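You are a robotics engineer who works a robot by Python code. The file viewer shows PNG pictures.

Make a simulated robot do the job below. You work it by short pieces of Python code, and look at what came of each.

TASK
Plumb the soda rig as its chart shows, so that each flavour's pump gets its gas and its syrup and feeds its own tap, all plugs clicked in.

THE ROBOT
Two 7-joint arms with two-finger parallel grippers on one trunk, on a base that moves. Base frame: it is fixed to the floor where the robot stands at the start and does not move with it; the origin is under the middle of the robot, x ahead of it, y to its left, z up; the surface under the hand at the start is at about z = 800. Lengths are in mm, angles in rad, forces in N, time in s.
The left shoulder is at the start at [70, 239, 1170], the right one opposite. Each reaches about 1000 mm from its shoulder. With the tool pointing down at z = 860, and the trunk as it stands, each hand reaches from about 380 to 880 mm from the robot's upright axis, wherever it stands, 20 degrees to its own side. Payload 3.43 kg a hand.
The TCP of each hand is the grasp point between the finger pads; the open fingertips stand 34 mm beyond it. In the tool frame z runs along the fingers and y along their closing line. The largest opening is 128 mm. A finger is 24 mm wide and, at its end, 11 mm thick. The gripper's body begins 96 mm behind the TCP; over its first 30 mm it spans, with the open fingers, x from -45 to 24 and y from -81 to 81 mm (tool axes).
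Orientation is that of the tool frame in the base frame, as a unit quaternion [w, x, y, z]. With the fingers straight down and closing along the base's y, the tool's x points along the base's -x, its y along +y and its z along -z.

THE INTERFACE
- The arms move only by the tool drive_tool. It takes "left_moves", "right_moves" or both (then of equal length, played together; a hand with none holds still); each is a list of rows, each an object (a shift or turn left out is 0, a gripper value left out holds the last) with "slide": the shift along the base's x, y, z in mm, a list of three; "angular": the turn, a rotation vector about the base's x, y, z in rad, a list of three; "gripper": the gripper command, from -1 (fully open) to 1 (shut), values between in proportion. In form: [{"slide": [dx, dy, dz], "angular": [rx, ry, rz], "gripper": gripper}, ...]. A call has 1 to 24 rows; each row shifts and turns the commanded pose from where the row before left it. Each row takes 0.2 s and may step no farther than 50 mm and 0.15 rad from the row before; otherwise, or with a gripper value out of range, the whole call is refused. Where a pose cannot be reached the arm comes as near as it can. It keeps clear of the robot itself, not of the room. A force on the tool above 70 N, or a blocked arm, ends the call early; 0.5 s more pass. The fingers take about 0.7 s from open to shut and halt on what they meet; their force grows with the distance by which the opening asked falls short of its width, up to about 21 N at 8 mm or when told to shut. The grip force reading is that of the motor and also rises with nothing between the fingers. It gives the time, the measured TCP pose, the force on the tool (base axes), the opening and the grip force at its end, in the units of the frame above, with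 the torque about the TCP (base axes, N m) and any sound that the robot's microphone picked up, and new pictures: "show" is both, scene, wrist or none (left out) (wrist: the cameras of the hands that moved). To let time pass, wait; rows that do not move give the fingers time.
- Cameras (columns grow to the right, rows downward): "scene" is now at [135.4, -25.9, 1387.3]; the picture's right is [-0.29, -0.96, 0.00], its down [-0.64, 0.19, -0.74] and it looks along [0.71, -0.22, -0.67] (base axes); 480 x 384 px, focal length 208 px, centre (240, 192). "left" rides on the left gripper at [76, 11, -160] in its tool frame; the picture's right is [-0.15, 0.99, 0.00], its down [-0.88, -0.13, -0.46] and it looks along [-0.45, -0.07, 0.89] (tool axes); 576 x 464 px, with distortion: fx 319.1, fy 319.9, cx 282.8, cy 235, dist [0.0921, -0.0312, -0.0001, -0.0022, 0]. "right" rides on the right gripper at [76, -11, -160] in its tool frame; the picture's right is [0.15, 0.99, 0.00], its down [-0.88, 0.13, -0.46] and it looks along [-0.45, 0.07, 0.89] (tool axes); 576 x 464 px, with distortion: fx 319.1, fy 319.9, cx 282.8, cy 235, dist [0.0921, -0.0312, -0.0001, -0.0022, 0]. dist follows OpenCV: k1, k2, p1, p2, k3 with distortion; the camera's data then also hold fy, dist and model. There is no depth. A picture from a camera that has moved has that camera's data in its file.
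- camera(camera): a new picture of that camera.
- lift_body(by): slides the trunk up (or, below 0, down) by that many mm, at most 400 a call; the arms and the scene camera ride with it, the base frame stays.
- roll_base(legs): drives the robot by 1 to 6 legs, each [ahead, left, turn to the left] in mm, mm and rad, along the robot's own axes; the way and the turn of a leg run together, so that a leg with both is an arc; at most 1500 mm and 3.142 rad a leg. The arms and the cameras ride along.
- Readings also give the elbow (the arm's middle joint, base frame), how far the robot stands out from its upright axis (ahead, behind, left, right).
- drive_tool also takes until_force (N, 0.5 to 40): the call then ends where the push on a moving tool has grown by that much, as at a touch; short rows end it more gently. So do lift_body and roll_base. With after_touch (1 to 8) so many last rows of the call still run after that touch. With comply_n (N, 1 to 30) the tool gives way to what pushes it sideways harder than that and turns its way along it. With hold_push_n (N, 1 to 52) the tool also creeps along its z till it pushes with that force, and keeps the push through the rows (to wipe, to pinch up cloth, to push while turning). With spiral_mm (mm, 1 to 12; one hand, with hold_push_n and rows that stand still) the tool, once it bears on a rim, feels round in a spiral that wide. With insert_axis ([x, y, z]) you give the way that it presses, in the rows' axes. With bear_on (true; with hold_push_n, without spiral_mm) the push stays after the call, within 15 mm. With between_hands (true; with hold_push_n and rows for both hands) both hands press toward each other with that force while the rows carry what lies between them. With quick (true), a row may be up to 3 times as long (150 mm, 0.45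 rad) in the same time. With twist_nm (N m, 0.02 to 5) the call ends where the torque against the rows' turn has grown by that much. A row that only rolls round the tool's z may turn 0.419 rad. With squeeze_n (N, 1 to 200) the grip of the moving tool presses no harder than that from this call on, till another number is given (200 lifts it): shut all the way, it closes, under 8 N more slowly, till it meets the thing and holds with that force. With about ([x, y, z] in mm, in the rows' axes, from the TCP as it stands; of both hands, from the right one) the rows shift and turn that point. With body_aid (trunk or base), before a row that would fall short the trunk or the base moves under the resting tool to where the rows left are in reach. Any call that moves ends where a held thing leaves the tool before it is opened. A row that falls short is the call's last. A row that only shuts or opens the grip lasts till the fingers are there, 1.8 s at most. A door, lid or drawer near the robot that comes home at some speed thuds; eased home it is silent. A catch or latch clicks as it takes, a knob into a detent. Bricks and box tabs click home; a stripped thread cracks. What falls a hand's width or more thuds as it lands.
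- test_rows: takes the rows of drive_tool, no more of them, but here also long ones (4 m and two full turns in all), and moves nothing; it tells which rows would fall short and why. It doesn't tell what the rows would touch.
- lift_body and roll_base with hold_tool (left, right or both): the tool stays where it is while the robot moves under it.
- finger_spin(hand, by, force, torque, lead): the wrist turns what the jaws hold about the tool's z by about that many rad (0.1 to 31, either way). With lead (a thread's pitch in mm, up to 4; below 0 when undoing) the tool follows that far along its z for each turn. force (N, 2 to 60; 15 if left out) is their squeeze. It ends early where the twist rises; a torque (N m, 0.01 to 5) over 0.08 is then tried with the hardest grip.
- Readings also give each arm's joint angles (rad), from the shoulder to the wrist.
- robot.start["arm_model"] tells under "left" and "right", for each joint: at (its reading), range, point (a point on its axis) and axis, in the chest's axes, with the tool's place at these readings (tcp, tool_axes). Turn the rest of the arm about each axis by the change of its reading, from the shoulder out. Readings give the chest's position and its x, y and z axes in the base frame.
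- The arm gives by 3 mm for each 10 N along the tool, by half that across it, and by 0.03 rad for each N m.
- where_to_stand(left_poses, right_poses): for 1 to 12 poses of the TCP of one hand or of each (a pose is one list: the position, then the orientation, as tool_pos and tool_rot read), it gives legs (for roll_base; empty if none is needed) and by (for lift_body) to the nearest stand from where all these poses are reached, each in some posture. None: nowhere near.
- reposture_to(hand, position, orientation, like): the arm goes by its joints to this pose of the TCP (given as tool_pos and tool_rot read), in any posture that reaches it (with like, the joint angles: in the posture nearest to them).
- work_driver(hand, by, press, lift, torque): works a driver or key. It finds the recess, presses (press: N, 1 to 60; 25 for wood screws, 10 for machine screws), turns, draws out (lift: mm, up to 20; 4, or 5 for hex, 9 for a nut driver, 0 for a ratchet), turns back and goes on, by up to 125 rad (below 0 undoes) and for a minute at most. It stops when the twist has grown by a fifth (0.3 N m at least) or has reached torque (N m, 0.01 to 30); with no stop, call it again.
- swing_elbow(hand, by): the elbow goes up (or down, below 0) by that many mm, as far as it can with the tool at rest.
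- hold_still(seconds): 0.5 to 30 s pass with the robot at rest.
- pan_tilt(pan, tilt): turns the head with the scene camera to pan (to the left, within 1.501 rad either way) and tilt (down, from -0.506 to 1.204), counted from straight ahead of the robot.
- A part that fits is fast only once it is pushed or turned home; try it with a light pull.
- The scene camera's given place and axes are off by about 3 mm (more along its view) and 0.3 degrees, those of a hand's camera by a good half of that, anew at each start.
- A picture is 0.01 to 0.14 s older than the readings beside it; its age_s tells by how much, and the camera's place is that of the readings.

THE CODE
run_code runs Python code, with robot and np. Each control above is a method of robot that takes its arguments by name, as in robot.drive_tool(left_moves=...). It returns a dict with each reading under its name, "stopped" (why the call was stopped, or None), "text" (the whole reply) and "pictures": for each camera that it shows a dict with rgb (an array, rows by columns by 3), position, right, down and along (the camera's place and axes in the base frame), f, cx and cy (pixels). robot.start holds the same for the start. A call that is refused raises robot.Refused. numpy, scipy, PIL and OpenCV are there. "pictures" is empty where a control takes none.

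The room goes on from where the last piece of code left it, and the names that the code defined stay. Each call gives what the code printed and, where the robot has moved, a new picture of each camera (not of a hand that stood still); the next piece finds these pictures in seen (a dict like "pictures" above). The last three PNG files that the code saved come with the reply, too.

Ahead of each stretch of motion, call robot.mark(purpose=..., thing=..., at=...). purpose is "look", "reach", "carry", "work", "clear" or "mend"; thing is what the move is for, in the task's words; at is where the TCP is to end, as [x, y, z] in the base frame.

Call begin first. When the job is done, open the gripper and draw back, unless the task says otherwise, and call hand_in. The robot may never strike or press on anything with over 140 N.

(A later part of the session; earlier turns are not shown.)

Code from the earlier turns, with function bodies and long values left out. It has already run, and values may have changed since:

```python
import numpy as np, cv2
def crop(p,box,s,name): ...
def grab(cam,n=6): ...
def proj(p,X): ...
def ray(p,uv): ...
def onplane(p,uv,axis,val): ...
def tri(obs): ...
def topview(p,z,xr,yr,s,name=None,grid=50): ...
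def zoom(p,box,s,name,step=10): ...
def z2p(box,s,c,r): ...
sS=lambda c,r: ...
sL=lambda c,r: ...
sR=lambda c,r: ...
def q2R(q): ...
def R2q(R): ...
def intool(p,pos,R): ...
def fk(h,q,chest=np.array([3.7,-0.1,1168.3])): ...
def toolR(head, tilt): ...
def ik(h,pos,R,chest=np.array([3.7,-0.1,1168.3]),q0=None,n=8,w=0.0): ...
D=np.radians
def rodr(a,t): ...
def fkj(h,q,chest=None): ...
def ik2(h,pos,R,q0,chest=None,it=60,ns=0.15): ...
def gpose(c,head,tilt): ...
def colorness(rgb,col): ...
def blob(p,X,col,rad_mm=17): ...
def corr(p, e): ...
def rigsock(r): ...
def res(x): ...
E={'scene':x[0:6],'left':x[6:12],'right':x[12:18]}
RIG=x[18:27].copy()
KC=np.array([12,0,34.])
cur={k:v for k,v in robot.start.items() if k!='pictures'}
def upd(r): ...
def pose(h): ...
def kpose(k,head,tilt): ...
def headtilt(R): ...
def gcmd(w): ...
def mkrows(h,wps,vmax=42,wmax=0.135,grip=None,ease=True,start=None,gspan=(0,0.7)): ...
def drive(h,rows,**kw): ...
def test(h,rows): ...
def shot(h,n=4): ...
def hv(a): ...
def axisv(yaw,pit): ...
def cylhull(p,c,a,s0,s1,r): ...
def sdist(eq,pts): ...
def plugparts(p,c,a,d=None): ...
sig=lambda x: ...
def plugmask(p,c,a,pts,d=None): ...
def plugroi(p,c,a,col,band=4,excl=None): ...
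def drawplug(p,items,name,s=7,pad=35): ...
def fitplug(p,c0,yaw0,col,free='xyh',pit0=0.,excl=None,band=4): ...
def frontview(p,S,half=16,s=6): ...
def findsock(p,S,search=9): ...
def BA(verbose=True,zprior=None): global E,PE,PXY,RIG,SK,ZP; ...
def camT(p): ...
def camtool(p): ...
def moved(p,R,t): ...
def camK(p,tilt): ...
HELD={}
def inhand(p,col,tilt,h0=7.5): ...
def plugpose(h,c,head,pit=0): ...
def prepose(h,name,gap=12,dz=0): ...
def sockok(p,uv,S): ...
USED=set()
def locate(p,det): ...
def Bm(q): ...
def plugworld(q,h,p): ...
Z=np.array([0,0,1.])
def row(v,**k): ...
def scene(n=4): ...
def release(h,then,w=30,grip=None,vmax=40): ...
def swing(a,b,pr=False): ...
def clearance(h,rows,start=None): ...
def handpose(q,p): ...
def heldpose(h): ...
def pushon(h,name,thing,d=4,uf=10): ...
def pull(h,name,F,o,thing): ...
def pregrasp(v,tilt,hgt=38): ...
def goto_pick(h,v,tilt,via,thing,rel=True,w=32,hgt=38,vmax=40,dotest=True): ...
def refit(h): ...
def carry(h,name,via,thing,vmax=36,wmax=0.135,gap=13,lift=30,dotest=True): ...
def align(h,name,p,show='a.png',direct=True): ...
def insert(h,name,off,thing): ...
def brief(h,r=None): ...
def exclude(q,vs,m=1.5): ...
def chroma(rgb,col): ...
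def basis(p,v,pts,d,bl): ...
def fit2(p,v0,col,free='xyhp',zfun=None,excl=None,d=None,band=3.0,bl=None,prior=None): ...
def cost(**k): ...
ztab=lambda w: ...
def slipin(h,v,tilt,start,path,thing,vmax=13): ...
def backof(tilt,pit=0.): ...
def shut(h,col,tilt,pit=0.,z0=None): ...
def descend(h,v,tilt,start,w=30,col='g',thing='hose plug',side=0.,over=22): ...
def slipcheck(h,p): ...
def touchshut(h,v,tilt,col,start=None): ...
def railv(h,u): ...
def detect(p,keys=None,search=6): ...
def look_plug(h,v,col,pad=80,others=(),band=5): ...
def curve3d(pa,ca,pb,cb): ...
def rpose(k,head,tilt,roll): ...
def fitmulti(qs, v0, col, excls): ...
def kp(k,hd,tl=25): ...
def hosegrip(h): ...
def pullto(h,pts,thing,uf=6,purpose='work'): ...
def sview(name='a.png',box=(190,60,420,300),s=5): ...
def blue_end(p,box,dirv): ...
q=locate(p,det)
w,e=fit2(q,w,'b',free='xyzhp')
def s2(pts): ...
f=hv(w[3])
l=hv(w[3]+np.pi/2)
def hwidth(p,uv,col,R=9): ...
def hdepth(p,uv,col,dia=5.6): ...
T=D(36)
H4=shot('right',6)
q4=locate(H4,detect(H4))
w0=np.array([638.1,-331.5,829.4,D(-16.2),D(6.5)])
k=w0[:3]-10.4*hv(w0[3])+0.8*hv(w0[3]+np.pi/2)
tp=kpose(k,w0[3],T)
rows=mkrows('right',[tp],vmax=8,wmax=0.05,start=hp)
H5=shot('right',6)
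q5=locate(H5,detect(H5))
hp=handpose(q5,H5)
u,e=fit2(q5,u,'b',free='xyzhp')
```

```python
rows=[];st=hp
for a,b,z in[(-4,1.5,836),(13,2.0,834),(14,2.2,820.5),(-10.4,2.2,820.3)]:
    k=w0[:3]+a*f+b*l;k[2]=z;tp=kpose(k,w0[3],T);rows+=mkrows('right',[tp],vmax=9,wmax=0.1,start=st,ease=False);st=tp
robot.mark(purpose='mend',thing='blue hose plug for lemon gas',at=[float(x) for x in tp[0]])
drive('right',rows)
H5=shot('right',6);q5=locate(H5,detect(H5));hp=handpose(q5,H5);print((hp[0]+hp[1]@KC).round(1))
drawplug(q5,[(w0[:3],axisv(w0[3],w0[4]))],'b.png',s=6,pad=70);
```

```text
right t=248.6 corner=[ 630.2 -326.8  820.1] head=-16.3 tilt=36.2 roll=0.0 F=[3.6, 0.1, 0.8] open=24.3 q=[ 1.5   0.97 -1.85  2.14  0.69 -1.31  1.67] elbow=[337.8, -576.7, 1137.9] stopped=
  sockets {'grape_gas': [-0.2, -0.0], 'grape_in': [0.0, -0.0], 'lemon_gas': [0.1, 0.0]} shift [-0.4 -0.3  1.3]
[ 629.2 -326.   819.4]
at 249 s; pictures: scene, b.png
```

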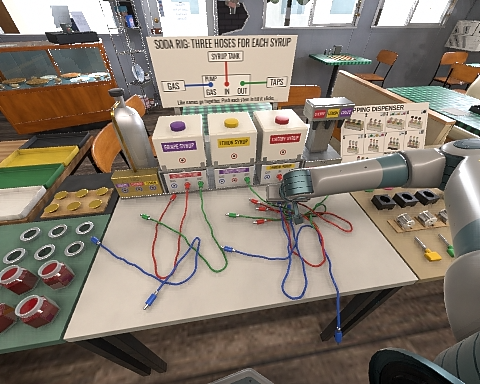

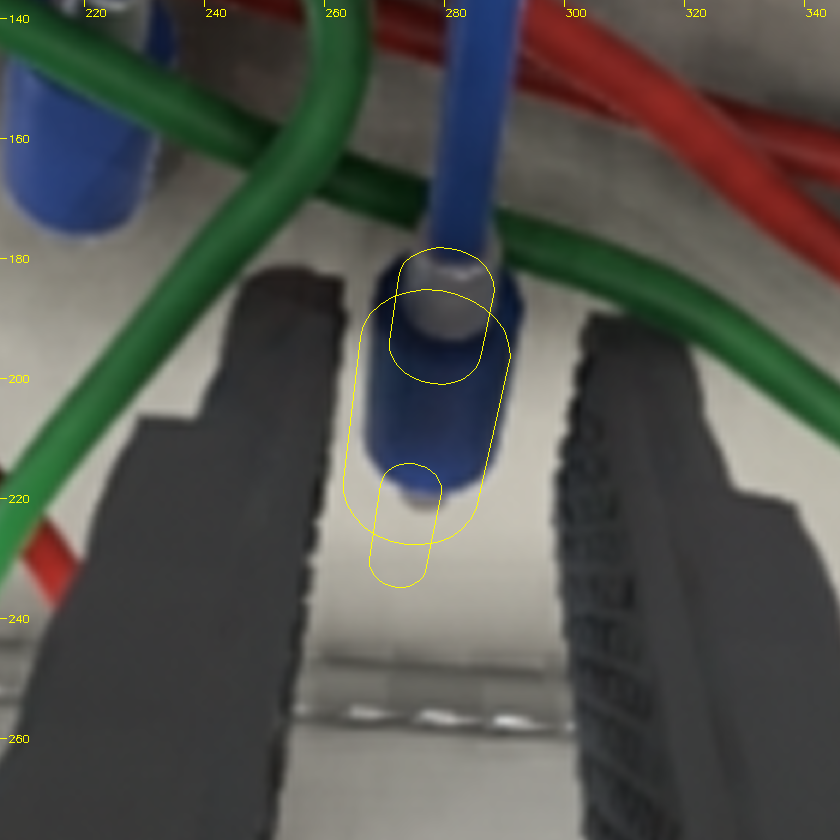

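```python
res=[]
for z in(821,823,825,827):
    c=onplane(q5,(279.5,198),2,z);u,e=fit2(q5,[*c,D(-16),D(2)],'b');u,e=fit2(q5,u,'b');d=u[:3]-w0[:3];res.append((abs(d@f),u));print(z,u[:3].round(1),np.degrees(u[3:]).round(1),round(e,4),'along',(d@f).round(1),'left',(d@l).round(1))
u=min(res,key=lambda t:t[0])[1]
kc=hp[0]+hp[1]@KC;d=kc-u[:3];print('corner from plug: along',d@f,'left',d@l,'up',d[2])
```

```text
821 [ 641.8 -331.1  821. ] [-14.5   5.2] 0.1055 along 3.5 left 1.4
823 [ 638.7 -330.4  823. ] [-14.4   4.2] 0.1059 along 0.2 left 1.3
825 [ 635.5 -329.6  825. ] [-14.4   3.1] 0.1092 along -3.1 left 1.1
827 [ 632.3 -328.9  827. ] [-14.4   2.2] 0.1154 along -6.3 left 0.9
corner from plug: along -10.338319490742302 left 1.5308179188564321 up -3.6072108630261255
at 249 s; pictures: none, as the robot has not moved
```

```python
drive('right',[row(-Z*2.2-l*0.6),row(-Z*2.0-l*0.5),{'gripper':1}])
def fitheld(h,col,tilt,p=None,zs=(5,6,7,8,9),pit=0.):
    p=p or shot(h,6);ck=camK(p,tilt);out=[]
    v,e=fit2(ck,[11,0,7,0,pit],col,free='xy',band=1.5);v,e=fit2(ck,v,col,free='xy',band=1.5);uv=proj(ck,v[:3])
    for z in zs:
        c=onplane(ck,uv,2,z);u,e=fit2(ck,[*c,0,pit],col,band=1.5);u,e=fit2(ck,u,col,band=1.5);out.append(u);print('  ',z,u[:3].round(1),np.degrees(u[3:]).round(1),round(e,4))
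    drawplug(ck,[(out[len(out)//2][:3],axisv(*out[len(out)//2][3:]))],'a.png',s=6,pad=60);return p,out
pB,out=fitheld('right','b',T,pit=D(4))
```

```text
right t=249.8 corner=[ 628.5 -328.4  816.2] head=-16.4 tilt=35.9 roll=0.1 F=[2.1, -0.5, 1.6] open=14.6 q=[ 1.49  0.97 -1.85  2.14  0.69 -1.31  1.66] elbow=[335.3, -575.4, 1138.8] stopped=
   5 [10.9  0.5  5. ] [-0.1  1.6] 0.1464
   6 [9.3 0.4 6. ] [-0.   1.1] 0.1467
   7 [7.6 0.3 7. ] [-0.   0.7] 0.1485
   8 [6.  0.2 8. ] [0.  0.2] 0.1502
   9 [4.3 0.1 9. ] [ 0.  -0.3] 0.1513
at 250 s; pictures: scene, right, a.png
```

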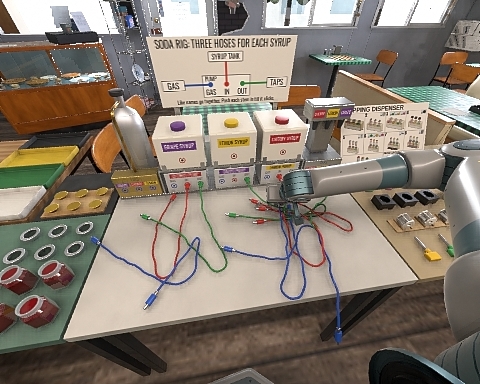

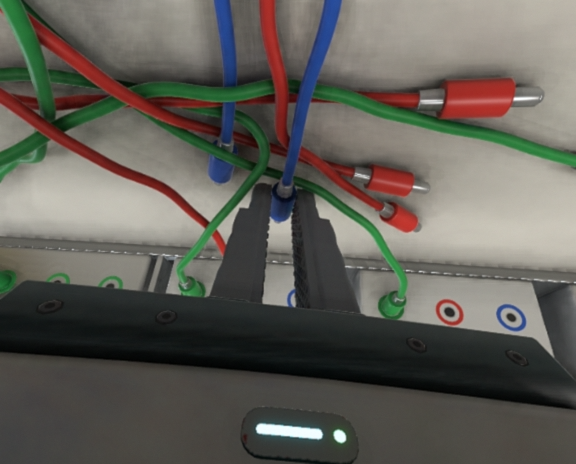

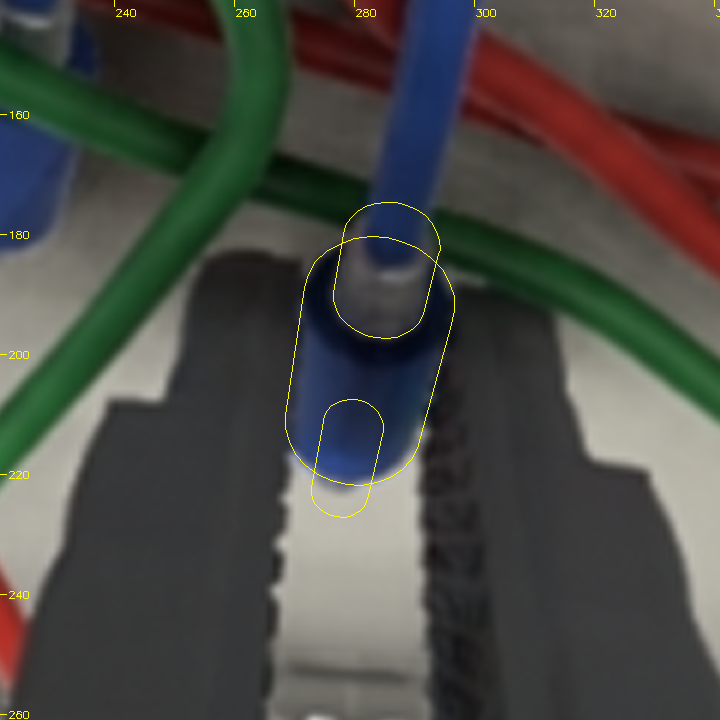

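```python
HELD['right']=dict(v=np.array([9.7,0.3,5.8,0,0]),tilt=T,col='b',pic=pB,v2=out[1])
pA,off,det=carry('right','gas_lemon',[(620,-300,915,-8),(610,-190,950,12),(600,-50,955,28),(700,90,905,12)],'blue hose plug to the lemon gas socket',vmax=32,lift=35)
Sc=scene(4);topview(Sc,803,(230,900),(-700,420),1.1,'b.png');
```

```text
22 rows
  body clear of rig face 81, of table 129
test: every row is in reach
right t=254.9 corner=[776.6 137.3 839.6] head=-7.5 tilt=36.3 roll=0.0 F=[0.0, -1.5, -0.7] open=14.5 q=[ 1.49 -0.13 -1.75  1.1   0.93 -1.3   1.53] elbow=[488.6, -152.2, 1129.0] stopped=
  in hand now [9.7 0.3 5.8] [0.1 1.6] was [9.3 0.4 6. ] [-0.   1.1] fit 0.26
  sockets {'cherry_gas': [0.3, -0.0], 'gas_grape': [0.0, -0.0], 'gas_lemon': [-0.3, -0.0]} shift [ 0.4 -1.1  1.5]
  gas_lemon: gap 14.0, need left -4.3, up 3.2; plug yaw 0.4 pitch 0.0
at 258 s; pictures: scene, right, c.png, a.png, b.png
```

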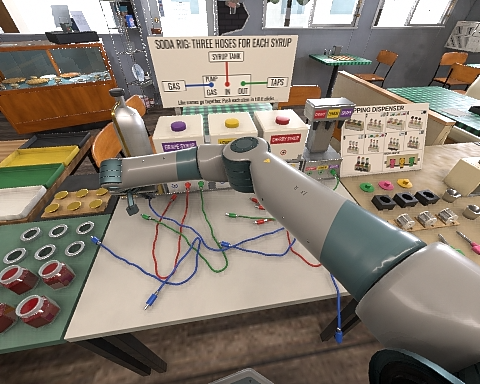

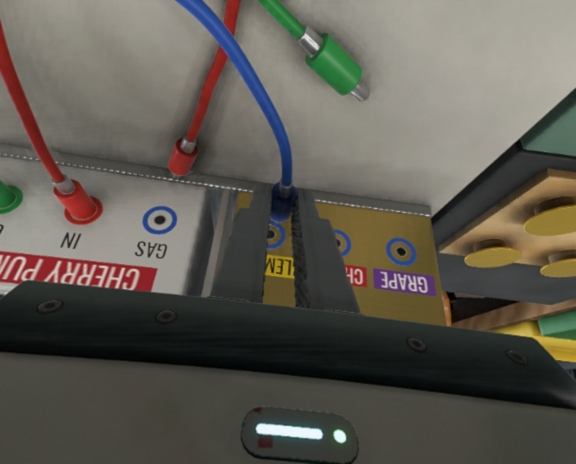

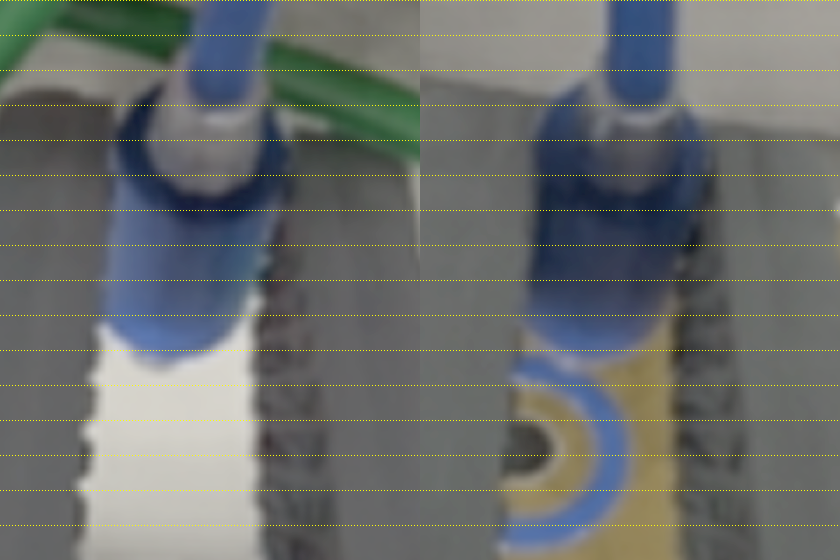

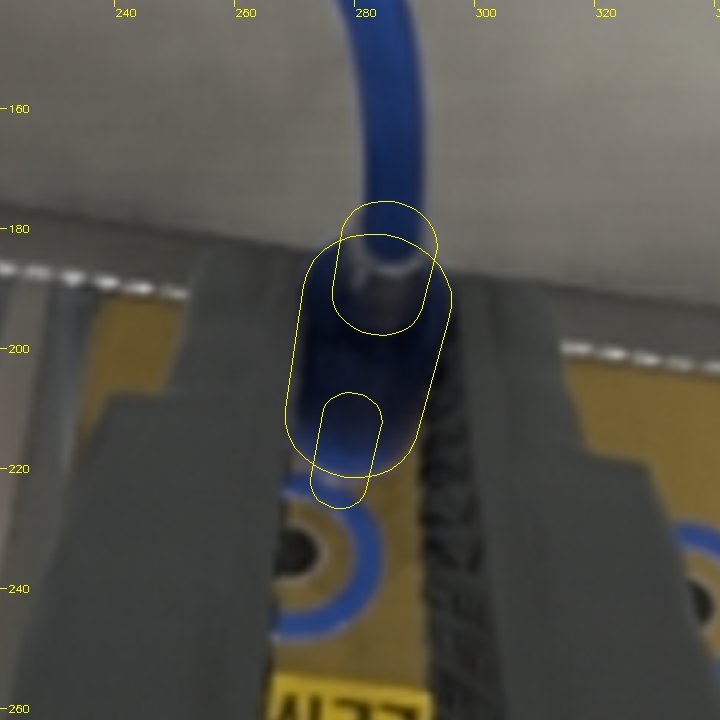

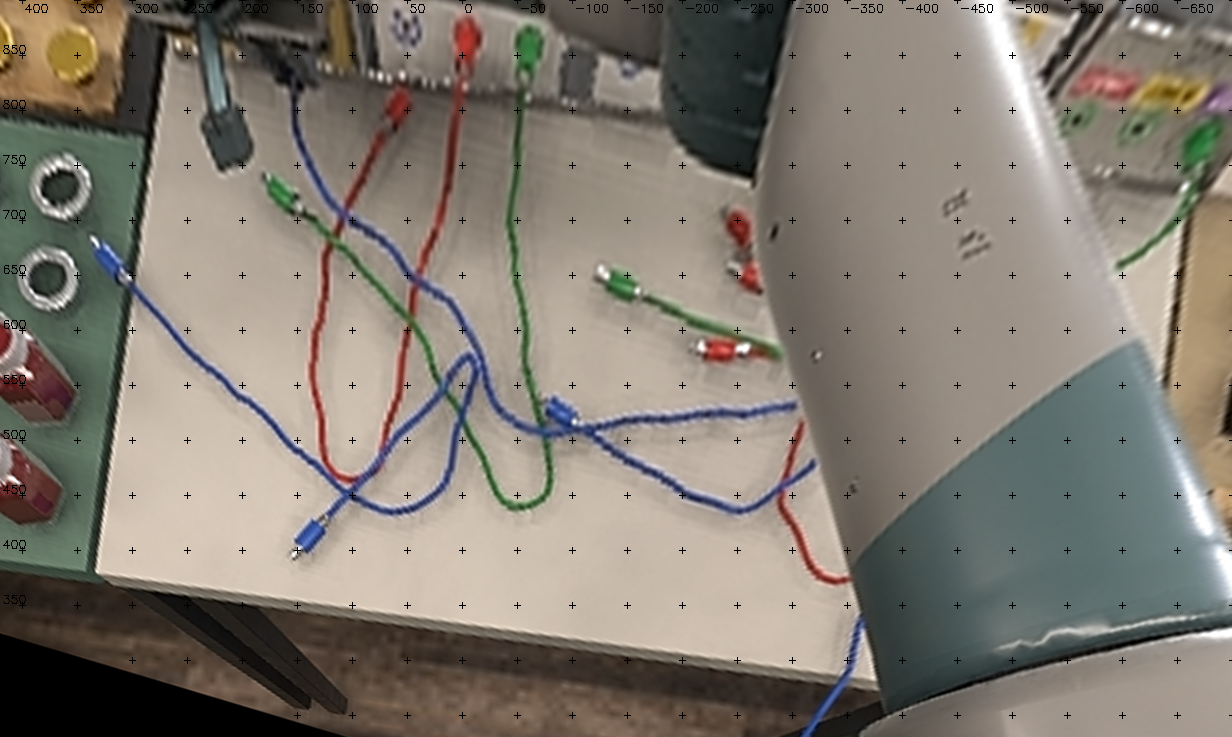

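```python
def trim(h,name,off,thing,gap=5.5):
    n=hv(RIG[2]);V=hv(RIG[2]+np.pi/2);d=n*(off[0]-gap)+V*off[1]+Z*off[2]
    robot.mark(purpose='carry',thing=thing,at=[float(x) for x in pose(h)[0]+d])
    drive(h,[row(d*0.6),row(d*0.4)]);p=shot(h);o,det,a=align(h,name,p);return o
off=trim('right','gas_lemon',off,'blue hose plug to the lemon gas socket')
if np.hypot(off[1],off[2])<2.5: print(insert('right','gas_lemon',off,'blue plug into the manifold LEMON socket'),USED)
```

```text
right t=258.3 corner=[785.4 131.8 842.9] head=-7.4 tilt=36.1 roll=0.1 F=[-0.5, -0.3, 0.0] open=14.5 q=[ 1.49 -0.13 -1.74  1.09  0.94 -1.29  1.51] elbow=[490.0, -152.1, 1135.4] stopped=
  sockets {'cherry_gas': [0.1, 0.0], 'gas_grape': [0.0, 0.0], 'gas_cherry': [0.1, 0.0], 'gas_lemon': [-0.0, -0.2]} shift [ 1.8 -1.4  0. ]
  gas_lemon: gap 5.7, need left 0.5, up 0.2; plug yaw 0.4 pitch 0.2
right t=261.2 corner=[807.1 127.5 843.3] head=-7.3 tilt=35.1 roll=0.0 F=[-13.7, 0.5, -1.6] open=14.6 q=[ 1.48 -0.16 -1.72  0.96  0.96 -1.25  1.4 ] elbow=[483.5, -139.3, 1129.1] stopped=
   extra {'heard': 'snap'}
  sockets {'cherry_gas': [0.2, 0.0], 'gas_grape': [-0.1, 0.0], 'gas_cherry': [-0.0, -0.0]} shift [0.9 0.2 1.8]
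  gas_lemon: gap -16.8, need left -0.3, up 0.3; plug yaw 0.5 pitch -1.0
  heard snap push 13.6
right t=262.3 corner=[807.3 127.4 843. ] head=-7.4 tilt=36.0 roll=0.1 F=[1.1, 0.3, -2.5] open=14.6 q=[ 1.48 -0.15 -1.73  0.99  0.94 -1.26  1.43] elbow=[488.0, -144.2, 1126.9] stopped=
  sockets {'cherry_gas': [0.1, 0.1], 'gas_grape': [-0.0, -0.1], 'gas_cherry': [-0.0, -0.1]} shift [ 0.7 -0.7  1.5]
  gas_lemon: gap -16.8, need left -0.3, up 0.1; plug yaw 0.4 pitch -0.1
  pull 1.0 N, moved out -0.0 heard None
False {'cherry_in', 'cherry_out', 'lemon_out', 'lemon_in', 'grape_out', 'tap_grape'}
at 262 s; pictures: scene, right, a.png
```

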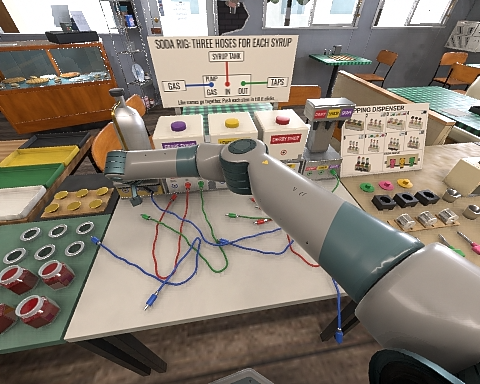

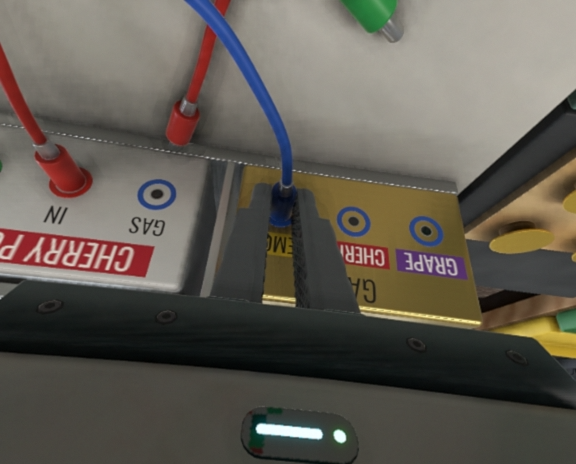

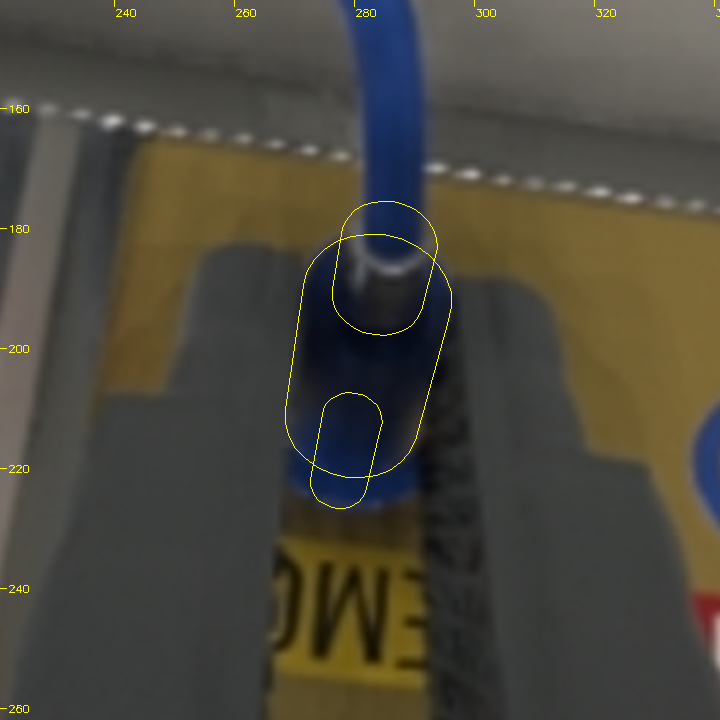

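```python
def pull(h,name,F,o,thing):
    n=hv(RIG[2]);robot.mark(purpose='work',thing='light pull: '+thing,at=[float(x) for x in pose(h)[0]])
    d=0.55*max(F,0)+2.6;k=max(2,int(np.ceil(d/2.5)))
    r=drive(h,[row(-n*d/k)]*k,until_force=float(max(F,0)+4))
    p=shot(h);o2,_,_=align(h,name,p);F2=np.array(cur[h+'_ft_force'])@n
    print('  pull',round(F2,1),'N, moved out',round(o2[0]-o[0],1),'heard',r.get('heard'))
    ok=F2>1.5 and o2[0]-o[0]<1.2
    if ok: USED.add(name)
    return ok
print(pull('right','gas_lemon',0,np.array([-16.8,0,0]),'blue plug in the manifold LEMON socket'),USED)
```

```text
right t=263.3 corner=[807.2 127.4 843. ] head=-7.3 tilt=36.1 roll=0.2 F=[1.4, 1.1, -1.8] open=14.6 q=[ 1.48 -0.15 -1.73  0.99  0.94 -1.25  1.43] elbow=[486.9, -145.0, 1128.1] stopped=stopped in row 2 (right hand): the force on the tool changed by as much as was asked; the 
  sockets {'cherry_gas': [0.0, 0.0], 'gas_grape': [0.0, -0.0], 'gas_cherry': [-0.0, -0.1]} shift [ 0.7 -1.  -0. ]
  gas_lemon: gap -16.9, need left -0.3, up 0.0; plug yaw 0.5 pitch 0.2
  pull 1.2 N, moved out -0.1 heard None
False {'cherry_in', 'cherry_out', 'lemon_out', 'lemon_in', 'grape_out', 'tap_grape'}
at 263 s; pictures: scene, a.png
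```

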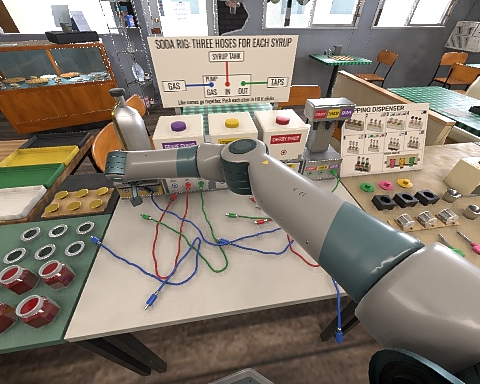

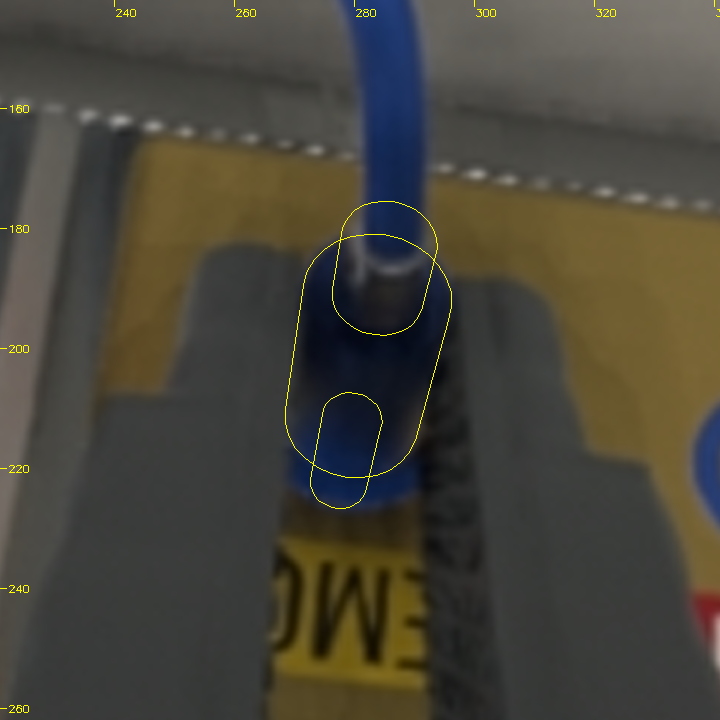

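```python
USED.add('gas_lemon')
def pull(h,name,F,o,thing):
    n=hv(RIG[2]);robot.mark(purpose='work',thing='light pull: '+thing,at=[float(x) for x in pose(h)[0]])
    d=0.55*max(F,0)+2.6;k=max(2,int(np.ceil(d/2.5)))
    r=drive(h,[row(-n*d/k)]*k,until_force=float(max(F,0)+4))
    p=shot(h);o2,_,_=align(h,name,p);F2=np.array(cur[h+'_ft_force'])@n
    print('  pull',round(F2,1),'N, moved out',round(o2[0]-o[0],1),'heard',r.get('heard'),'force stop',bool(r['stopped']))
    ok=(F2>1.5 or bool(r['stopped'])) and o2[0]-o[0]<1.2
    if ok: USED.add(name)
    return ok
tp=kpose((518,-135,860),D(92),D(12))
rows=release('right',[kpose((700,70,915),D(12),D(30)),kpose((570,-70,915),D(62),D(18)),tp],w=30,grip=22,vmax=42)
clearance('right',rows[1:]);t=test('right',rows[1:]);assert 'every row is in reach' in t['text']
robot.mark(purpose='clear',thing='blue plug in the manifold LEMON socket',at=[float(x) for x in pose('right')[0]+[-15,2,32]])
drive('right',rows[:1])
robot.mark(purpose='reach',thing='blue hose lying across the next blue plug',at=[float(x) for x in tp[0]])
drive('right',rows[1:])
H6=shot('right',6);q6=corr(H6,E['right']);topview(q6,806,(420,680),(-260,20),3.5,'a.png');
Sc=scene(4);topview(Sc,803,(230,900),(-700,420),1.1,'b.png');
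```

```text
body clear of rig face 56, of table 159
test: every row is in reach
right t=263.9 corner=[807.3 126.8 844.7] head=-7.9 tilt=36.1 roll=0.1 F=[-0.4, -0.6, -0.4] open=29.3 q=[ 1.48 -0.15 -1.73  0.99  0.94 -1.26  1.44] elbow=[487.6, -143.1, 1131.2] stopped=
right t=267.7 corner=[ 516.7 -136.7  861. ] head=91.8 tilt=12.0 roll=-0.2 F=[-0.5, 0.3, 0.7] open=22.6 q=[ 1.58  0.73 -1.7   2.09  1.57 -1.26 -0.26] elbow=[409.9, -501.8, 1168.9] stopped=
at 268 s; pictures: scene, right, a.png, b.png
```

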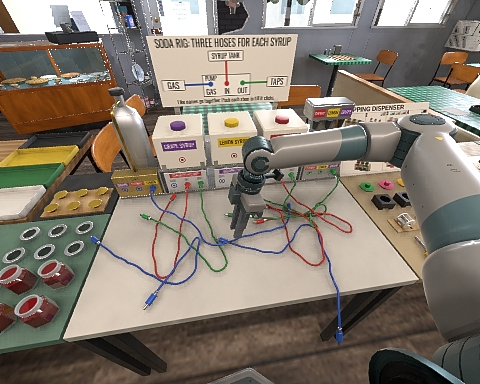

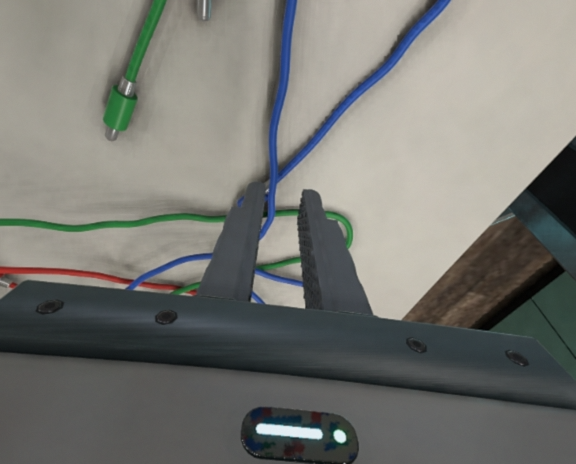

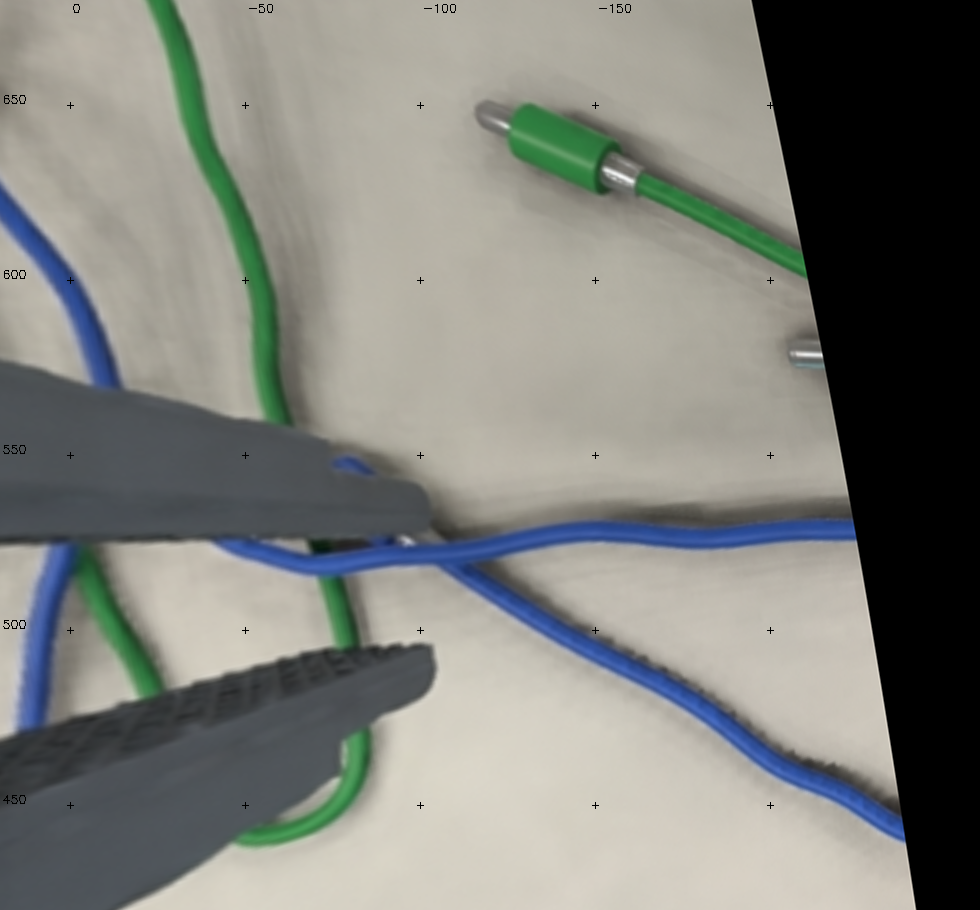

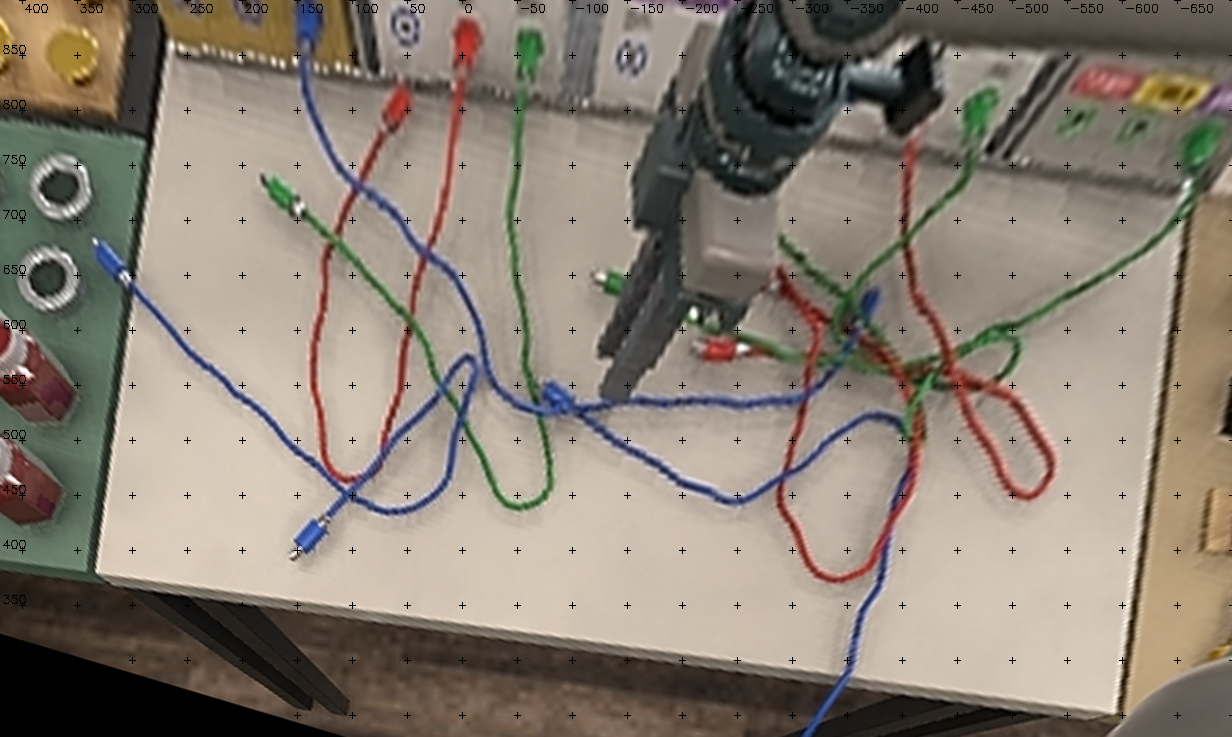

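```python
tp=kpose((526.5,-166,806),D(90),D(12))
rows=mkrows('right',[(tp[0]+Z*20,tp[1]),tp],vmax=17,grip=17,gspan=(0,0.5))
robot.mark(purpose='reach',thing='blue hose lying across the next blue plug',at=[float(x) for x in tp[0]-Z*5])
drive('right',rows);hosegrip('right')
if 4<cur['right_opening']<6.5:
    P=[(530,-163,845,86,12),(566,-158,848,62,12),(566,-160,810,60,12)]
    wps=[kpose(x[:3],D(x[3]),D(x[4])) for x in P];rows=mkrows('right',wps,vmax=20)
    robot.mark(purpose='carry',thing='blue hose off the next blue plug',at=[float(x) for x in wps[-1][0]]);drive('right',rows)
Sc=scene(4);topview(Sc,803,(230,900),(-700,420),1.1,'b.png');
```

```text
right t=269.3 corner=[ 525.5 -165.3  807.3] head=90.1 tilt=11.8 roll=0.2 F=[-0.8, 0.3, 1.3] open=16.5 q=[ 1.49  0.78 -1.74  2.04  1.48 -1.19 -0.31] elbow=[397.3, -519.2, 1139.3] stopped=
right t=271.3 corner=[ 526.2 -164.1  800.4] head=90.1 tilt=11.8 roll=0.2 F=[0.0, 0.2, -0.1] open=16.5 q=[ 1.48  0.78 -1.75  2.03  1.46 -1.19 -0.31] elbow=[395.8, -518.0, 1138.1] stopped=stopped in row 6 (right hand): the force on the tool changed by as much as was asked; the 
  corner z 800.4
right t=271.9 corner=[ 525.9 -164.1  800.8] head=90.0 tilt=11.9 roll=0.2 F=[0.3, 0.0, -0.2] open=5.1 q=[ 1.48  0.77 -1.75  2.03  1.47 -1.19 -0.31] elbow=[395.8, -518.0, 1138.1] stopped=
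  opening 5.1 force 20.8
right t=274.2 corner=[ 566.7 -161.4  808.5] head=60.0 tilt=12.2 roll=-0.2 F=[-1.3, 0.0, -0.2] open=5.2 q=[ 1.49  0.74 -1.73  1.98  1.38 -1.19  0.22] elbow=[406.8, -504.7, 1138.9] stopped=
at 274 s; pictures: scene, right, b.png
```

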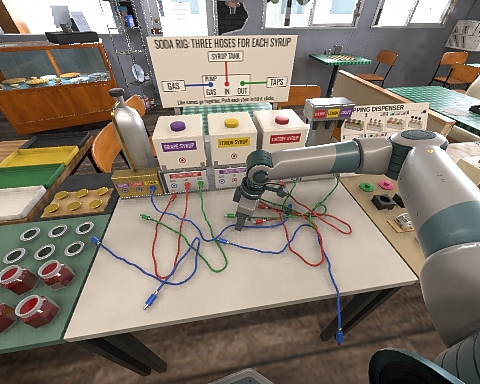

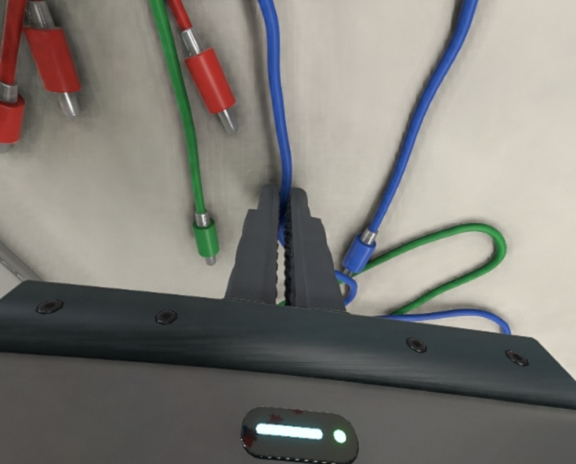

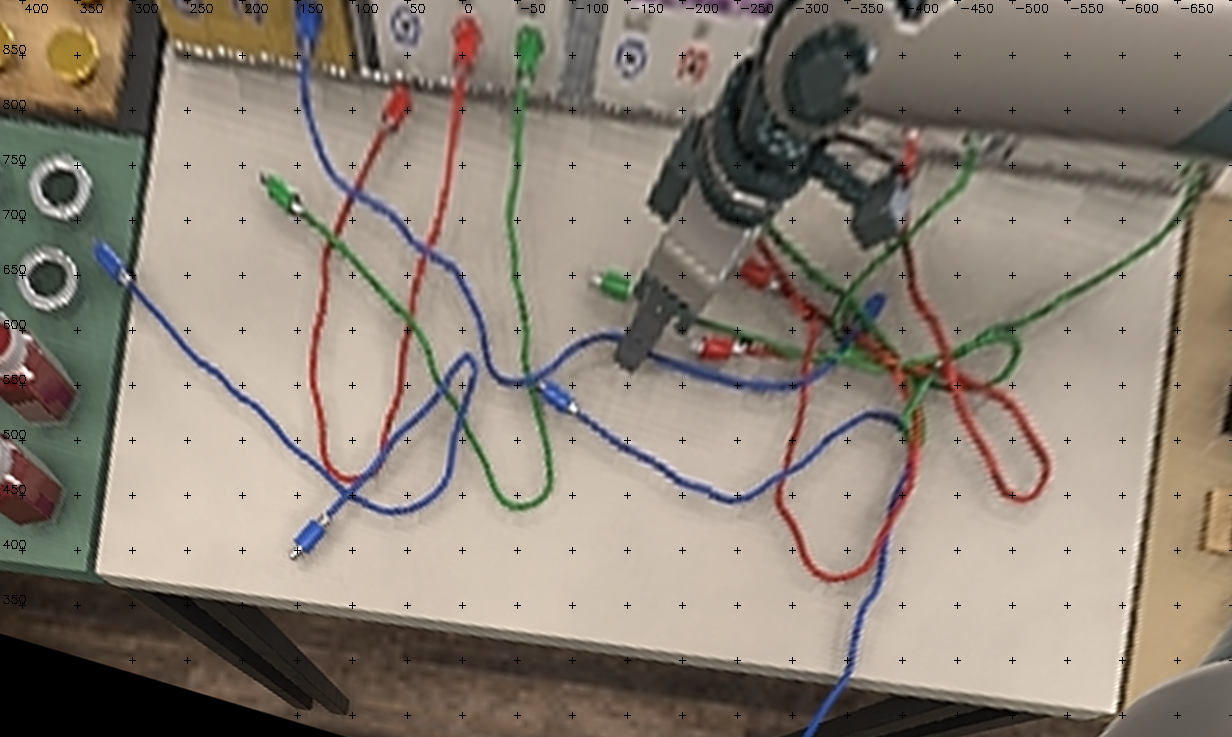

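```python
p,R=pose('right');tp=kpose((470,-510,950),D(5),D(8))
robot.mark(purpose='clear',thing='blue hose',at=[float(x) for x in tp[0]])
drive('right',[{'gripper':gcmd(18)}])
rows=mkrows('right',[(p+Z*50,R),kpose((520,-330,940),D(30),D(10)),tp],vmax=45,grip=22);t=test('right',rows);assert 'every row is in reach' in t['text']
drive('right',rows)
v=np.array([535,-84,809,D(48),0.])
r=goto_pick('left',v,D(30),[(560,200,980,15,28),(520,-50,900,40,30)],'blue hose plug for grape gas',rel=False,w=30,hgt=42,vmax=45)
vb,e,hp,q=look_plug('left',v,'b')
```

```text
right t=274.7 corner=[ 567.1 -161.4  808.5] head=60.0 tilt=12.2 roll=-0.2 F=[-0.6, 0.4, -0.6] open=18.2 q=[ 1.49  0.74 -1.73  1.98  1.38 -1.19  0.22] elbow=[406.8, -504.7, 1138.9] stopped=
test: every row is in reach
right t=278.5 corner=[ 471.1 -510.8  951.5] head=5.1 tilt=8.0 roll=-0.0 F=[-0.1, 0.3, 0.0] open=21.2 q=[ 1.69  1.48 -1.56  2.04  1.57 -1.55  0.47] elbow=[143.7, -663.9, 1186.9] stopped=
16 rows
  body clear of rig face 210, of table 149
test: every row is in reach
left t=282.8 corner=[526.2 -90.8 837.9] head=48.1 tilt=30.3 roll=0.2 F=[-0.5, -0.8, 0.7] open=29.6 q=[ 1.65 -0.18 -1.91  1.66 -1.76  1.69 -0.45] elbow=[485.4, 130.5, 1192.7] stopped=
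  sockets {'grape_gas': [0.0, -0.1]} shift [ 0.4 -1.3  0.6]
  plug [527.7 -85.3 808.8] heading, pitch [55.1  4.1] fit 0.161
at 283 s; pictures: scene, right, left, b.png
```

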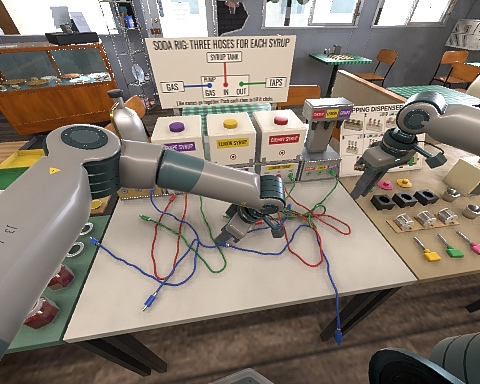

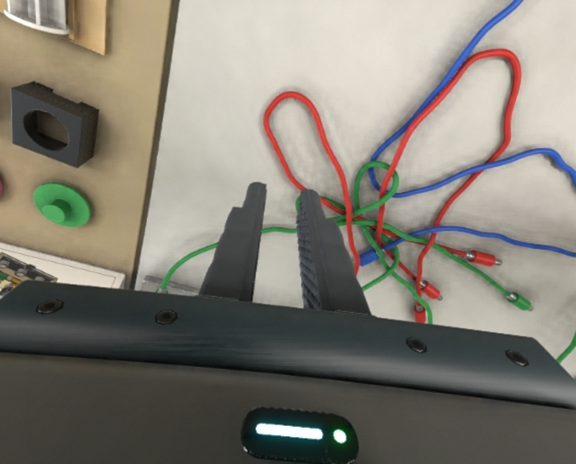

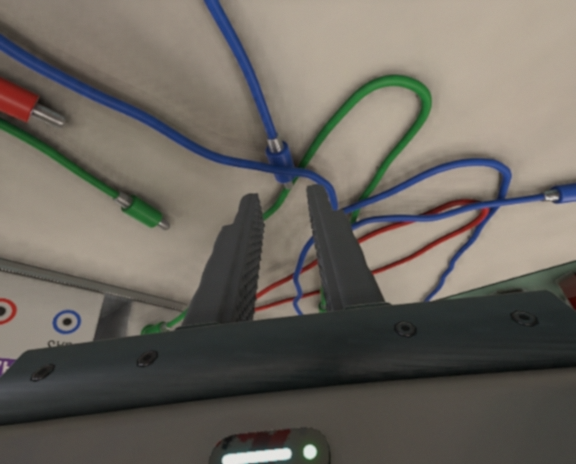

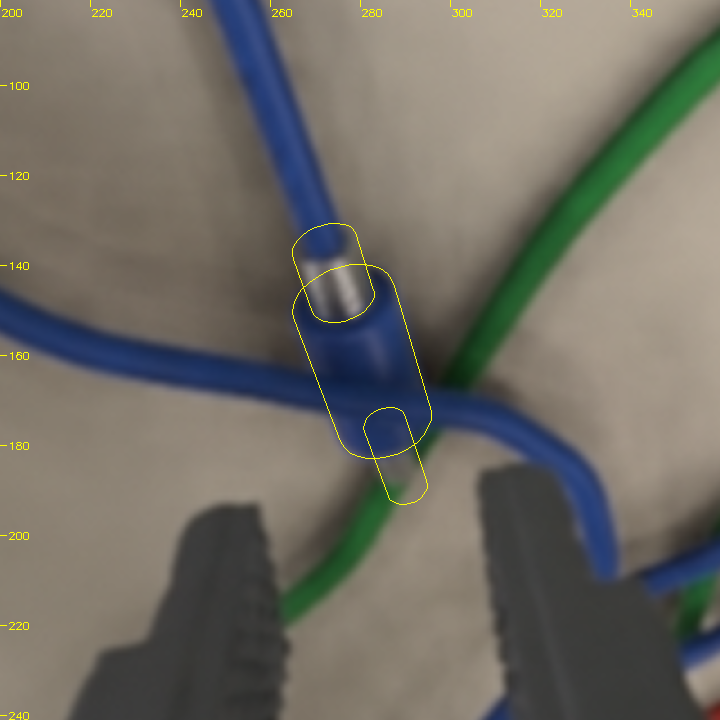

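```python
p=shot('left',8);q=locate(p,detect(p));hp=handpose(q,p)
def exl(pts,poly=np.array([(200,150),(230,160),(260,166),(285,170),(305,173),(320,178)],float),m=5.5):
    t=np.linspace(0,len(poly)-1,200);d=np.c_[np.interp(t,range(len(poly)),poly[:,0]),np.interp(t,range(len(poly)),poly[:,1])]
    return np.linalg.norm(pts[:,None]-d[None],axis=2).min(1)<m
vb,e=fit2(q,vb,'b',zfun=ztab,excl=exl);vb,e=fit2(q,vb,'b',zfun=ztab,excl=exl);print(vb[:3].round(1),np.degrees(vb[3:]).round(1),e)
f=hv(vb[3]);l=hv(vb[3]+np.pi/2)
def rel(uv,z): d=onplane(q,uv,2,z)-vb[:3];return (round(d@f,1),round(d@l,1))
print('G1',[rel(u,803) for u in[(275,207),(290,185),(302,162),(315,138),(330,118),(350,97)]])
print('B1',[rel(u,819) for u in[(230,160),(260,166),(285,170),(305,173),(322,180),(333,195)]])
print('B3',[rel(u,806) for u in[(270,130),(262,110),(252,85)]])
drawplug(q,[(vb[:3],axisv(vb[3],vb[4]))],'b.png',s=8,pad=50);
```

```text
sockets {'grape_gas': [0.0, -0.1]} shift [ 0.4 -1.3  0.6]
[527.7 -85.3 808.7] [54.8  4. ] 0.09410328504149118
G1 [(np.float64(54.5), np.float64(-18.8)), (np.float64(31.6), np.float64(-0.2)), (np.float64(10.5), np.float64(13.6)), (np.float64(-7.9), np.float64(26.2)), (np.float64(-20.4), np.float64(37.7)), (np.float64(-31.1), np.float64(50.9))]
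B1 [(np.float64(-21.5), np.float64(-28.7)), (np.float64(-10.6), np.float64(-12.2)), (np.float64(-1.9), np.float64(2.6)), (np.float64(5.3), np.float64(15.0)), (np.float64(16.2), np.float64(25.2)), (np.float64(35.3), np.float64(30.8))]
B3 [(np.float64(-25.6), np.float64(-0.3)), (np.float64(-40.6), np.float64(-0.8)), (np.float64(-56.8), np.float64(-1.4))]
at 283 s; pictures: b.png
```

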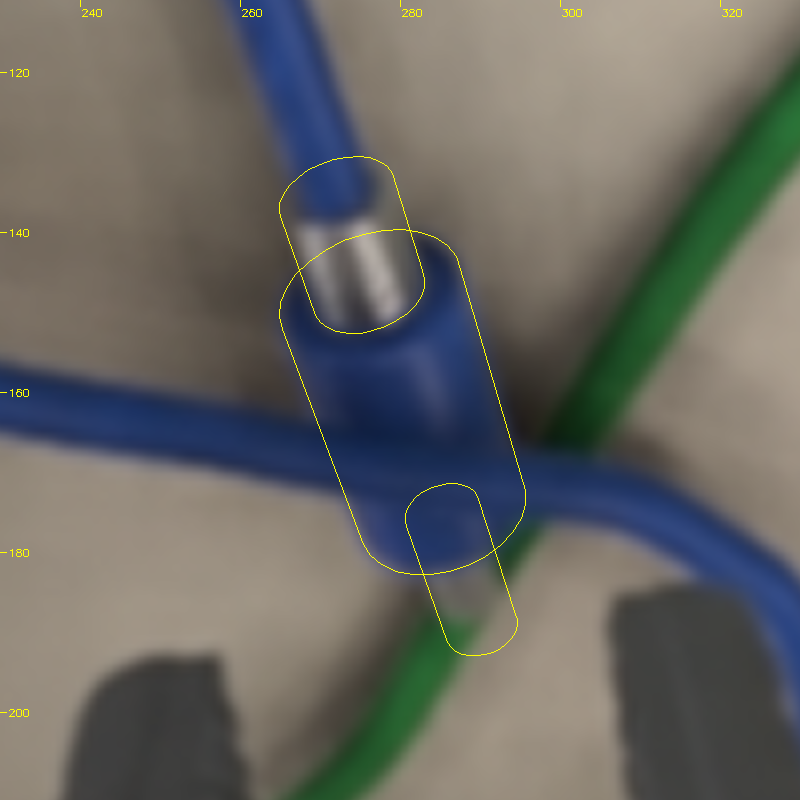

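```python
T=D(26)
slipin('left',vb,T,hp,[(-49,0,24,25),(-47,0,2.2,23),(-12,0,2.0,22)],'blue hose plug for grape gas',vmax=11)
p=shot('left',8);q=locate(p,detect(p));hp=handpose(q,p);kc=hp[0]+hp[1]@KC
v2,e=fit2(q,vb,'b',zfun=ztab,band=2);v2,e=fit2(q,v2,'b',zfun=ztab,band=2);print(v2[:3].round(1),np.degrees(v2[3:]).round(1),e,'corner',kc.round(1),((kc-v2[:3])@f).round(1),((kc-v2[:3])@l).round(1))
drawplug(q,[(v2[:3],axisv(v2[3],v2[4]))],'b.png',s=6,pad=70);
```

```text
body clear of rig face 203, of table 114
left t=285.4 corner=[523.7 -98.1 806.9] head=54.6 tilt=25.8 roll=0.1 F=[-0.3, -2.8, 0.4] open=22.7 q=[ 1.58 -0.17 -1.91  1.6  -1.75  1.65 -0.4 ] elbow=[489.8, 137.4, 1165.7] stopped=
  sockets {} shift [0. 0. 0.]
[527.3 -84.3 808.6] [54.7  3.4] 0.07750652362160516 corner [521.4 -95.2 804.9] -12.3 -1.4
at 286 s; pictures: scene, left, b.png
```

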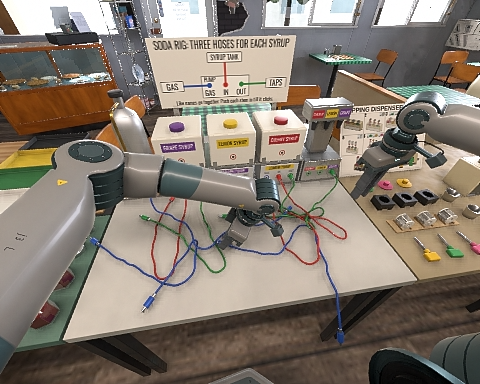

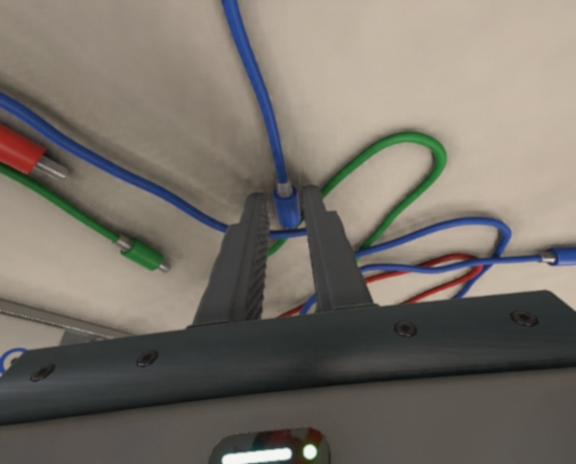

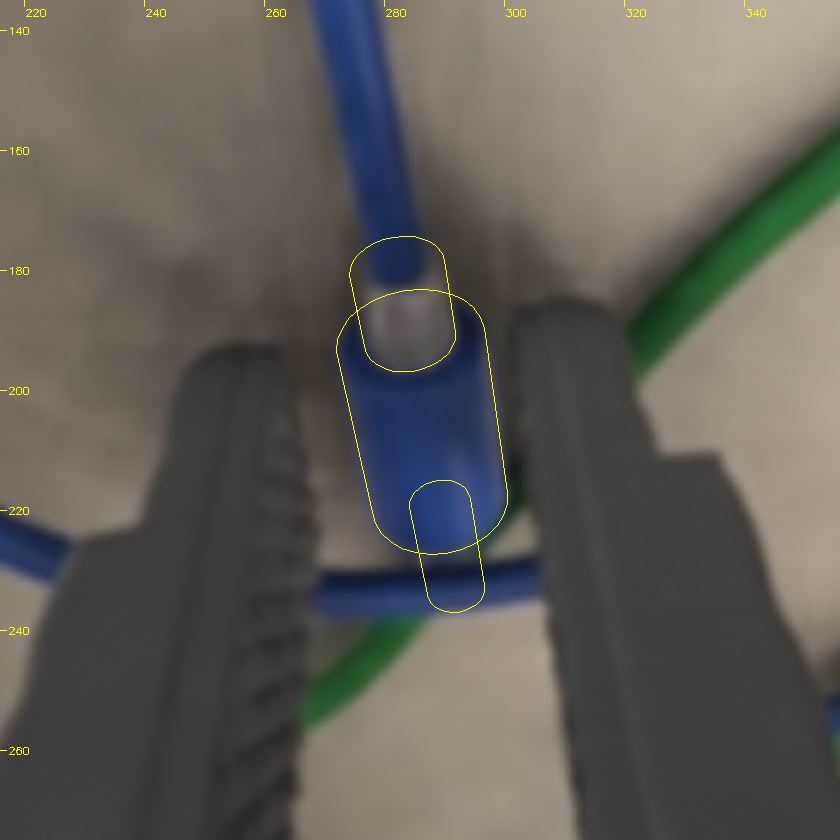

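```python
v2[4]=D(3.6)
ok=touchshut('left',v2,T,'b',start=hp);print(ok)
```

```text
left t=287.3 corner=[521.3 -97.5 800.6] head=55.0 tilt=26.0 roll=-0.4 F=[-0.5, -0.4, 0.9] open=22.6 q=[ 1.58 -0.17 -1.91  1.6  -1.76  1.64 -0.38] elbow=[487.1, 132.8, 1168.3] stopped=stopped in row 6 (left hand): the force on the tool changed by as much as was asked; the c
left t=287.9 corner=[521.2 -97.7 800.9] head=55.0 tilt=26.1 roll=-0.2 F=[0.4, -0.1, -0.2] open=14.5 q=[ 1.58 -0.18 -1.91  1.6  -1.76  1.65 -0.38] elbow=[488.7, 134.6, 1165.1] stopped=
in hand (from corner): [13.09 -0.22  8.46] pitch 3.6 fit 0.103 | free [12.9 -0.2  8.5] [-0.   2.9] 0.1
True
at 288 s; pictures: scene, left, a.png
```

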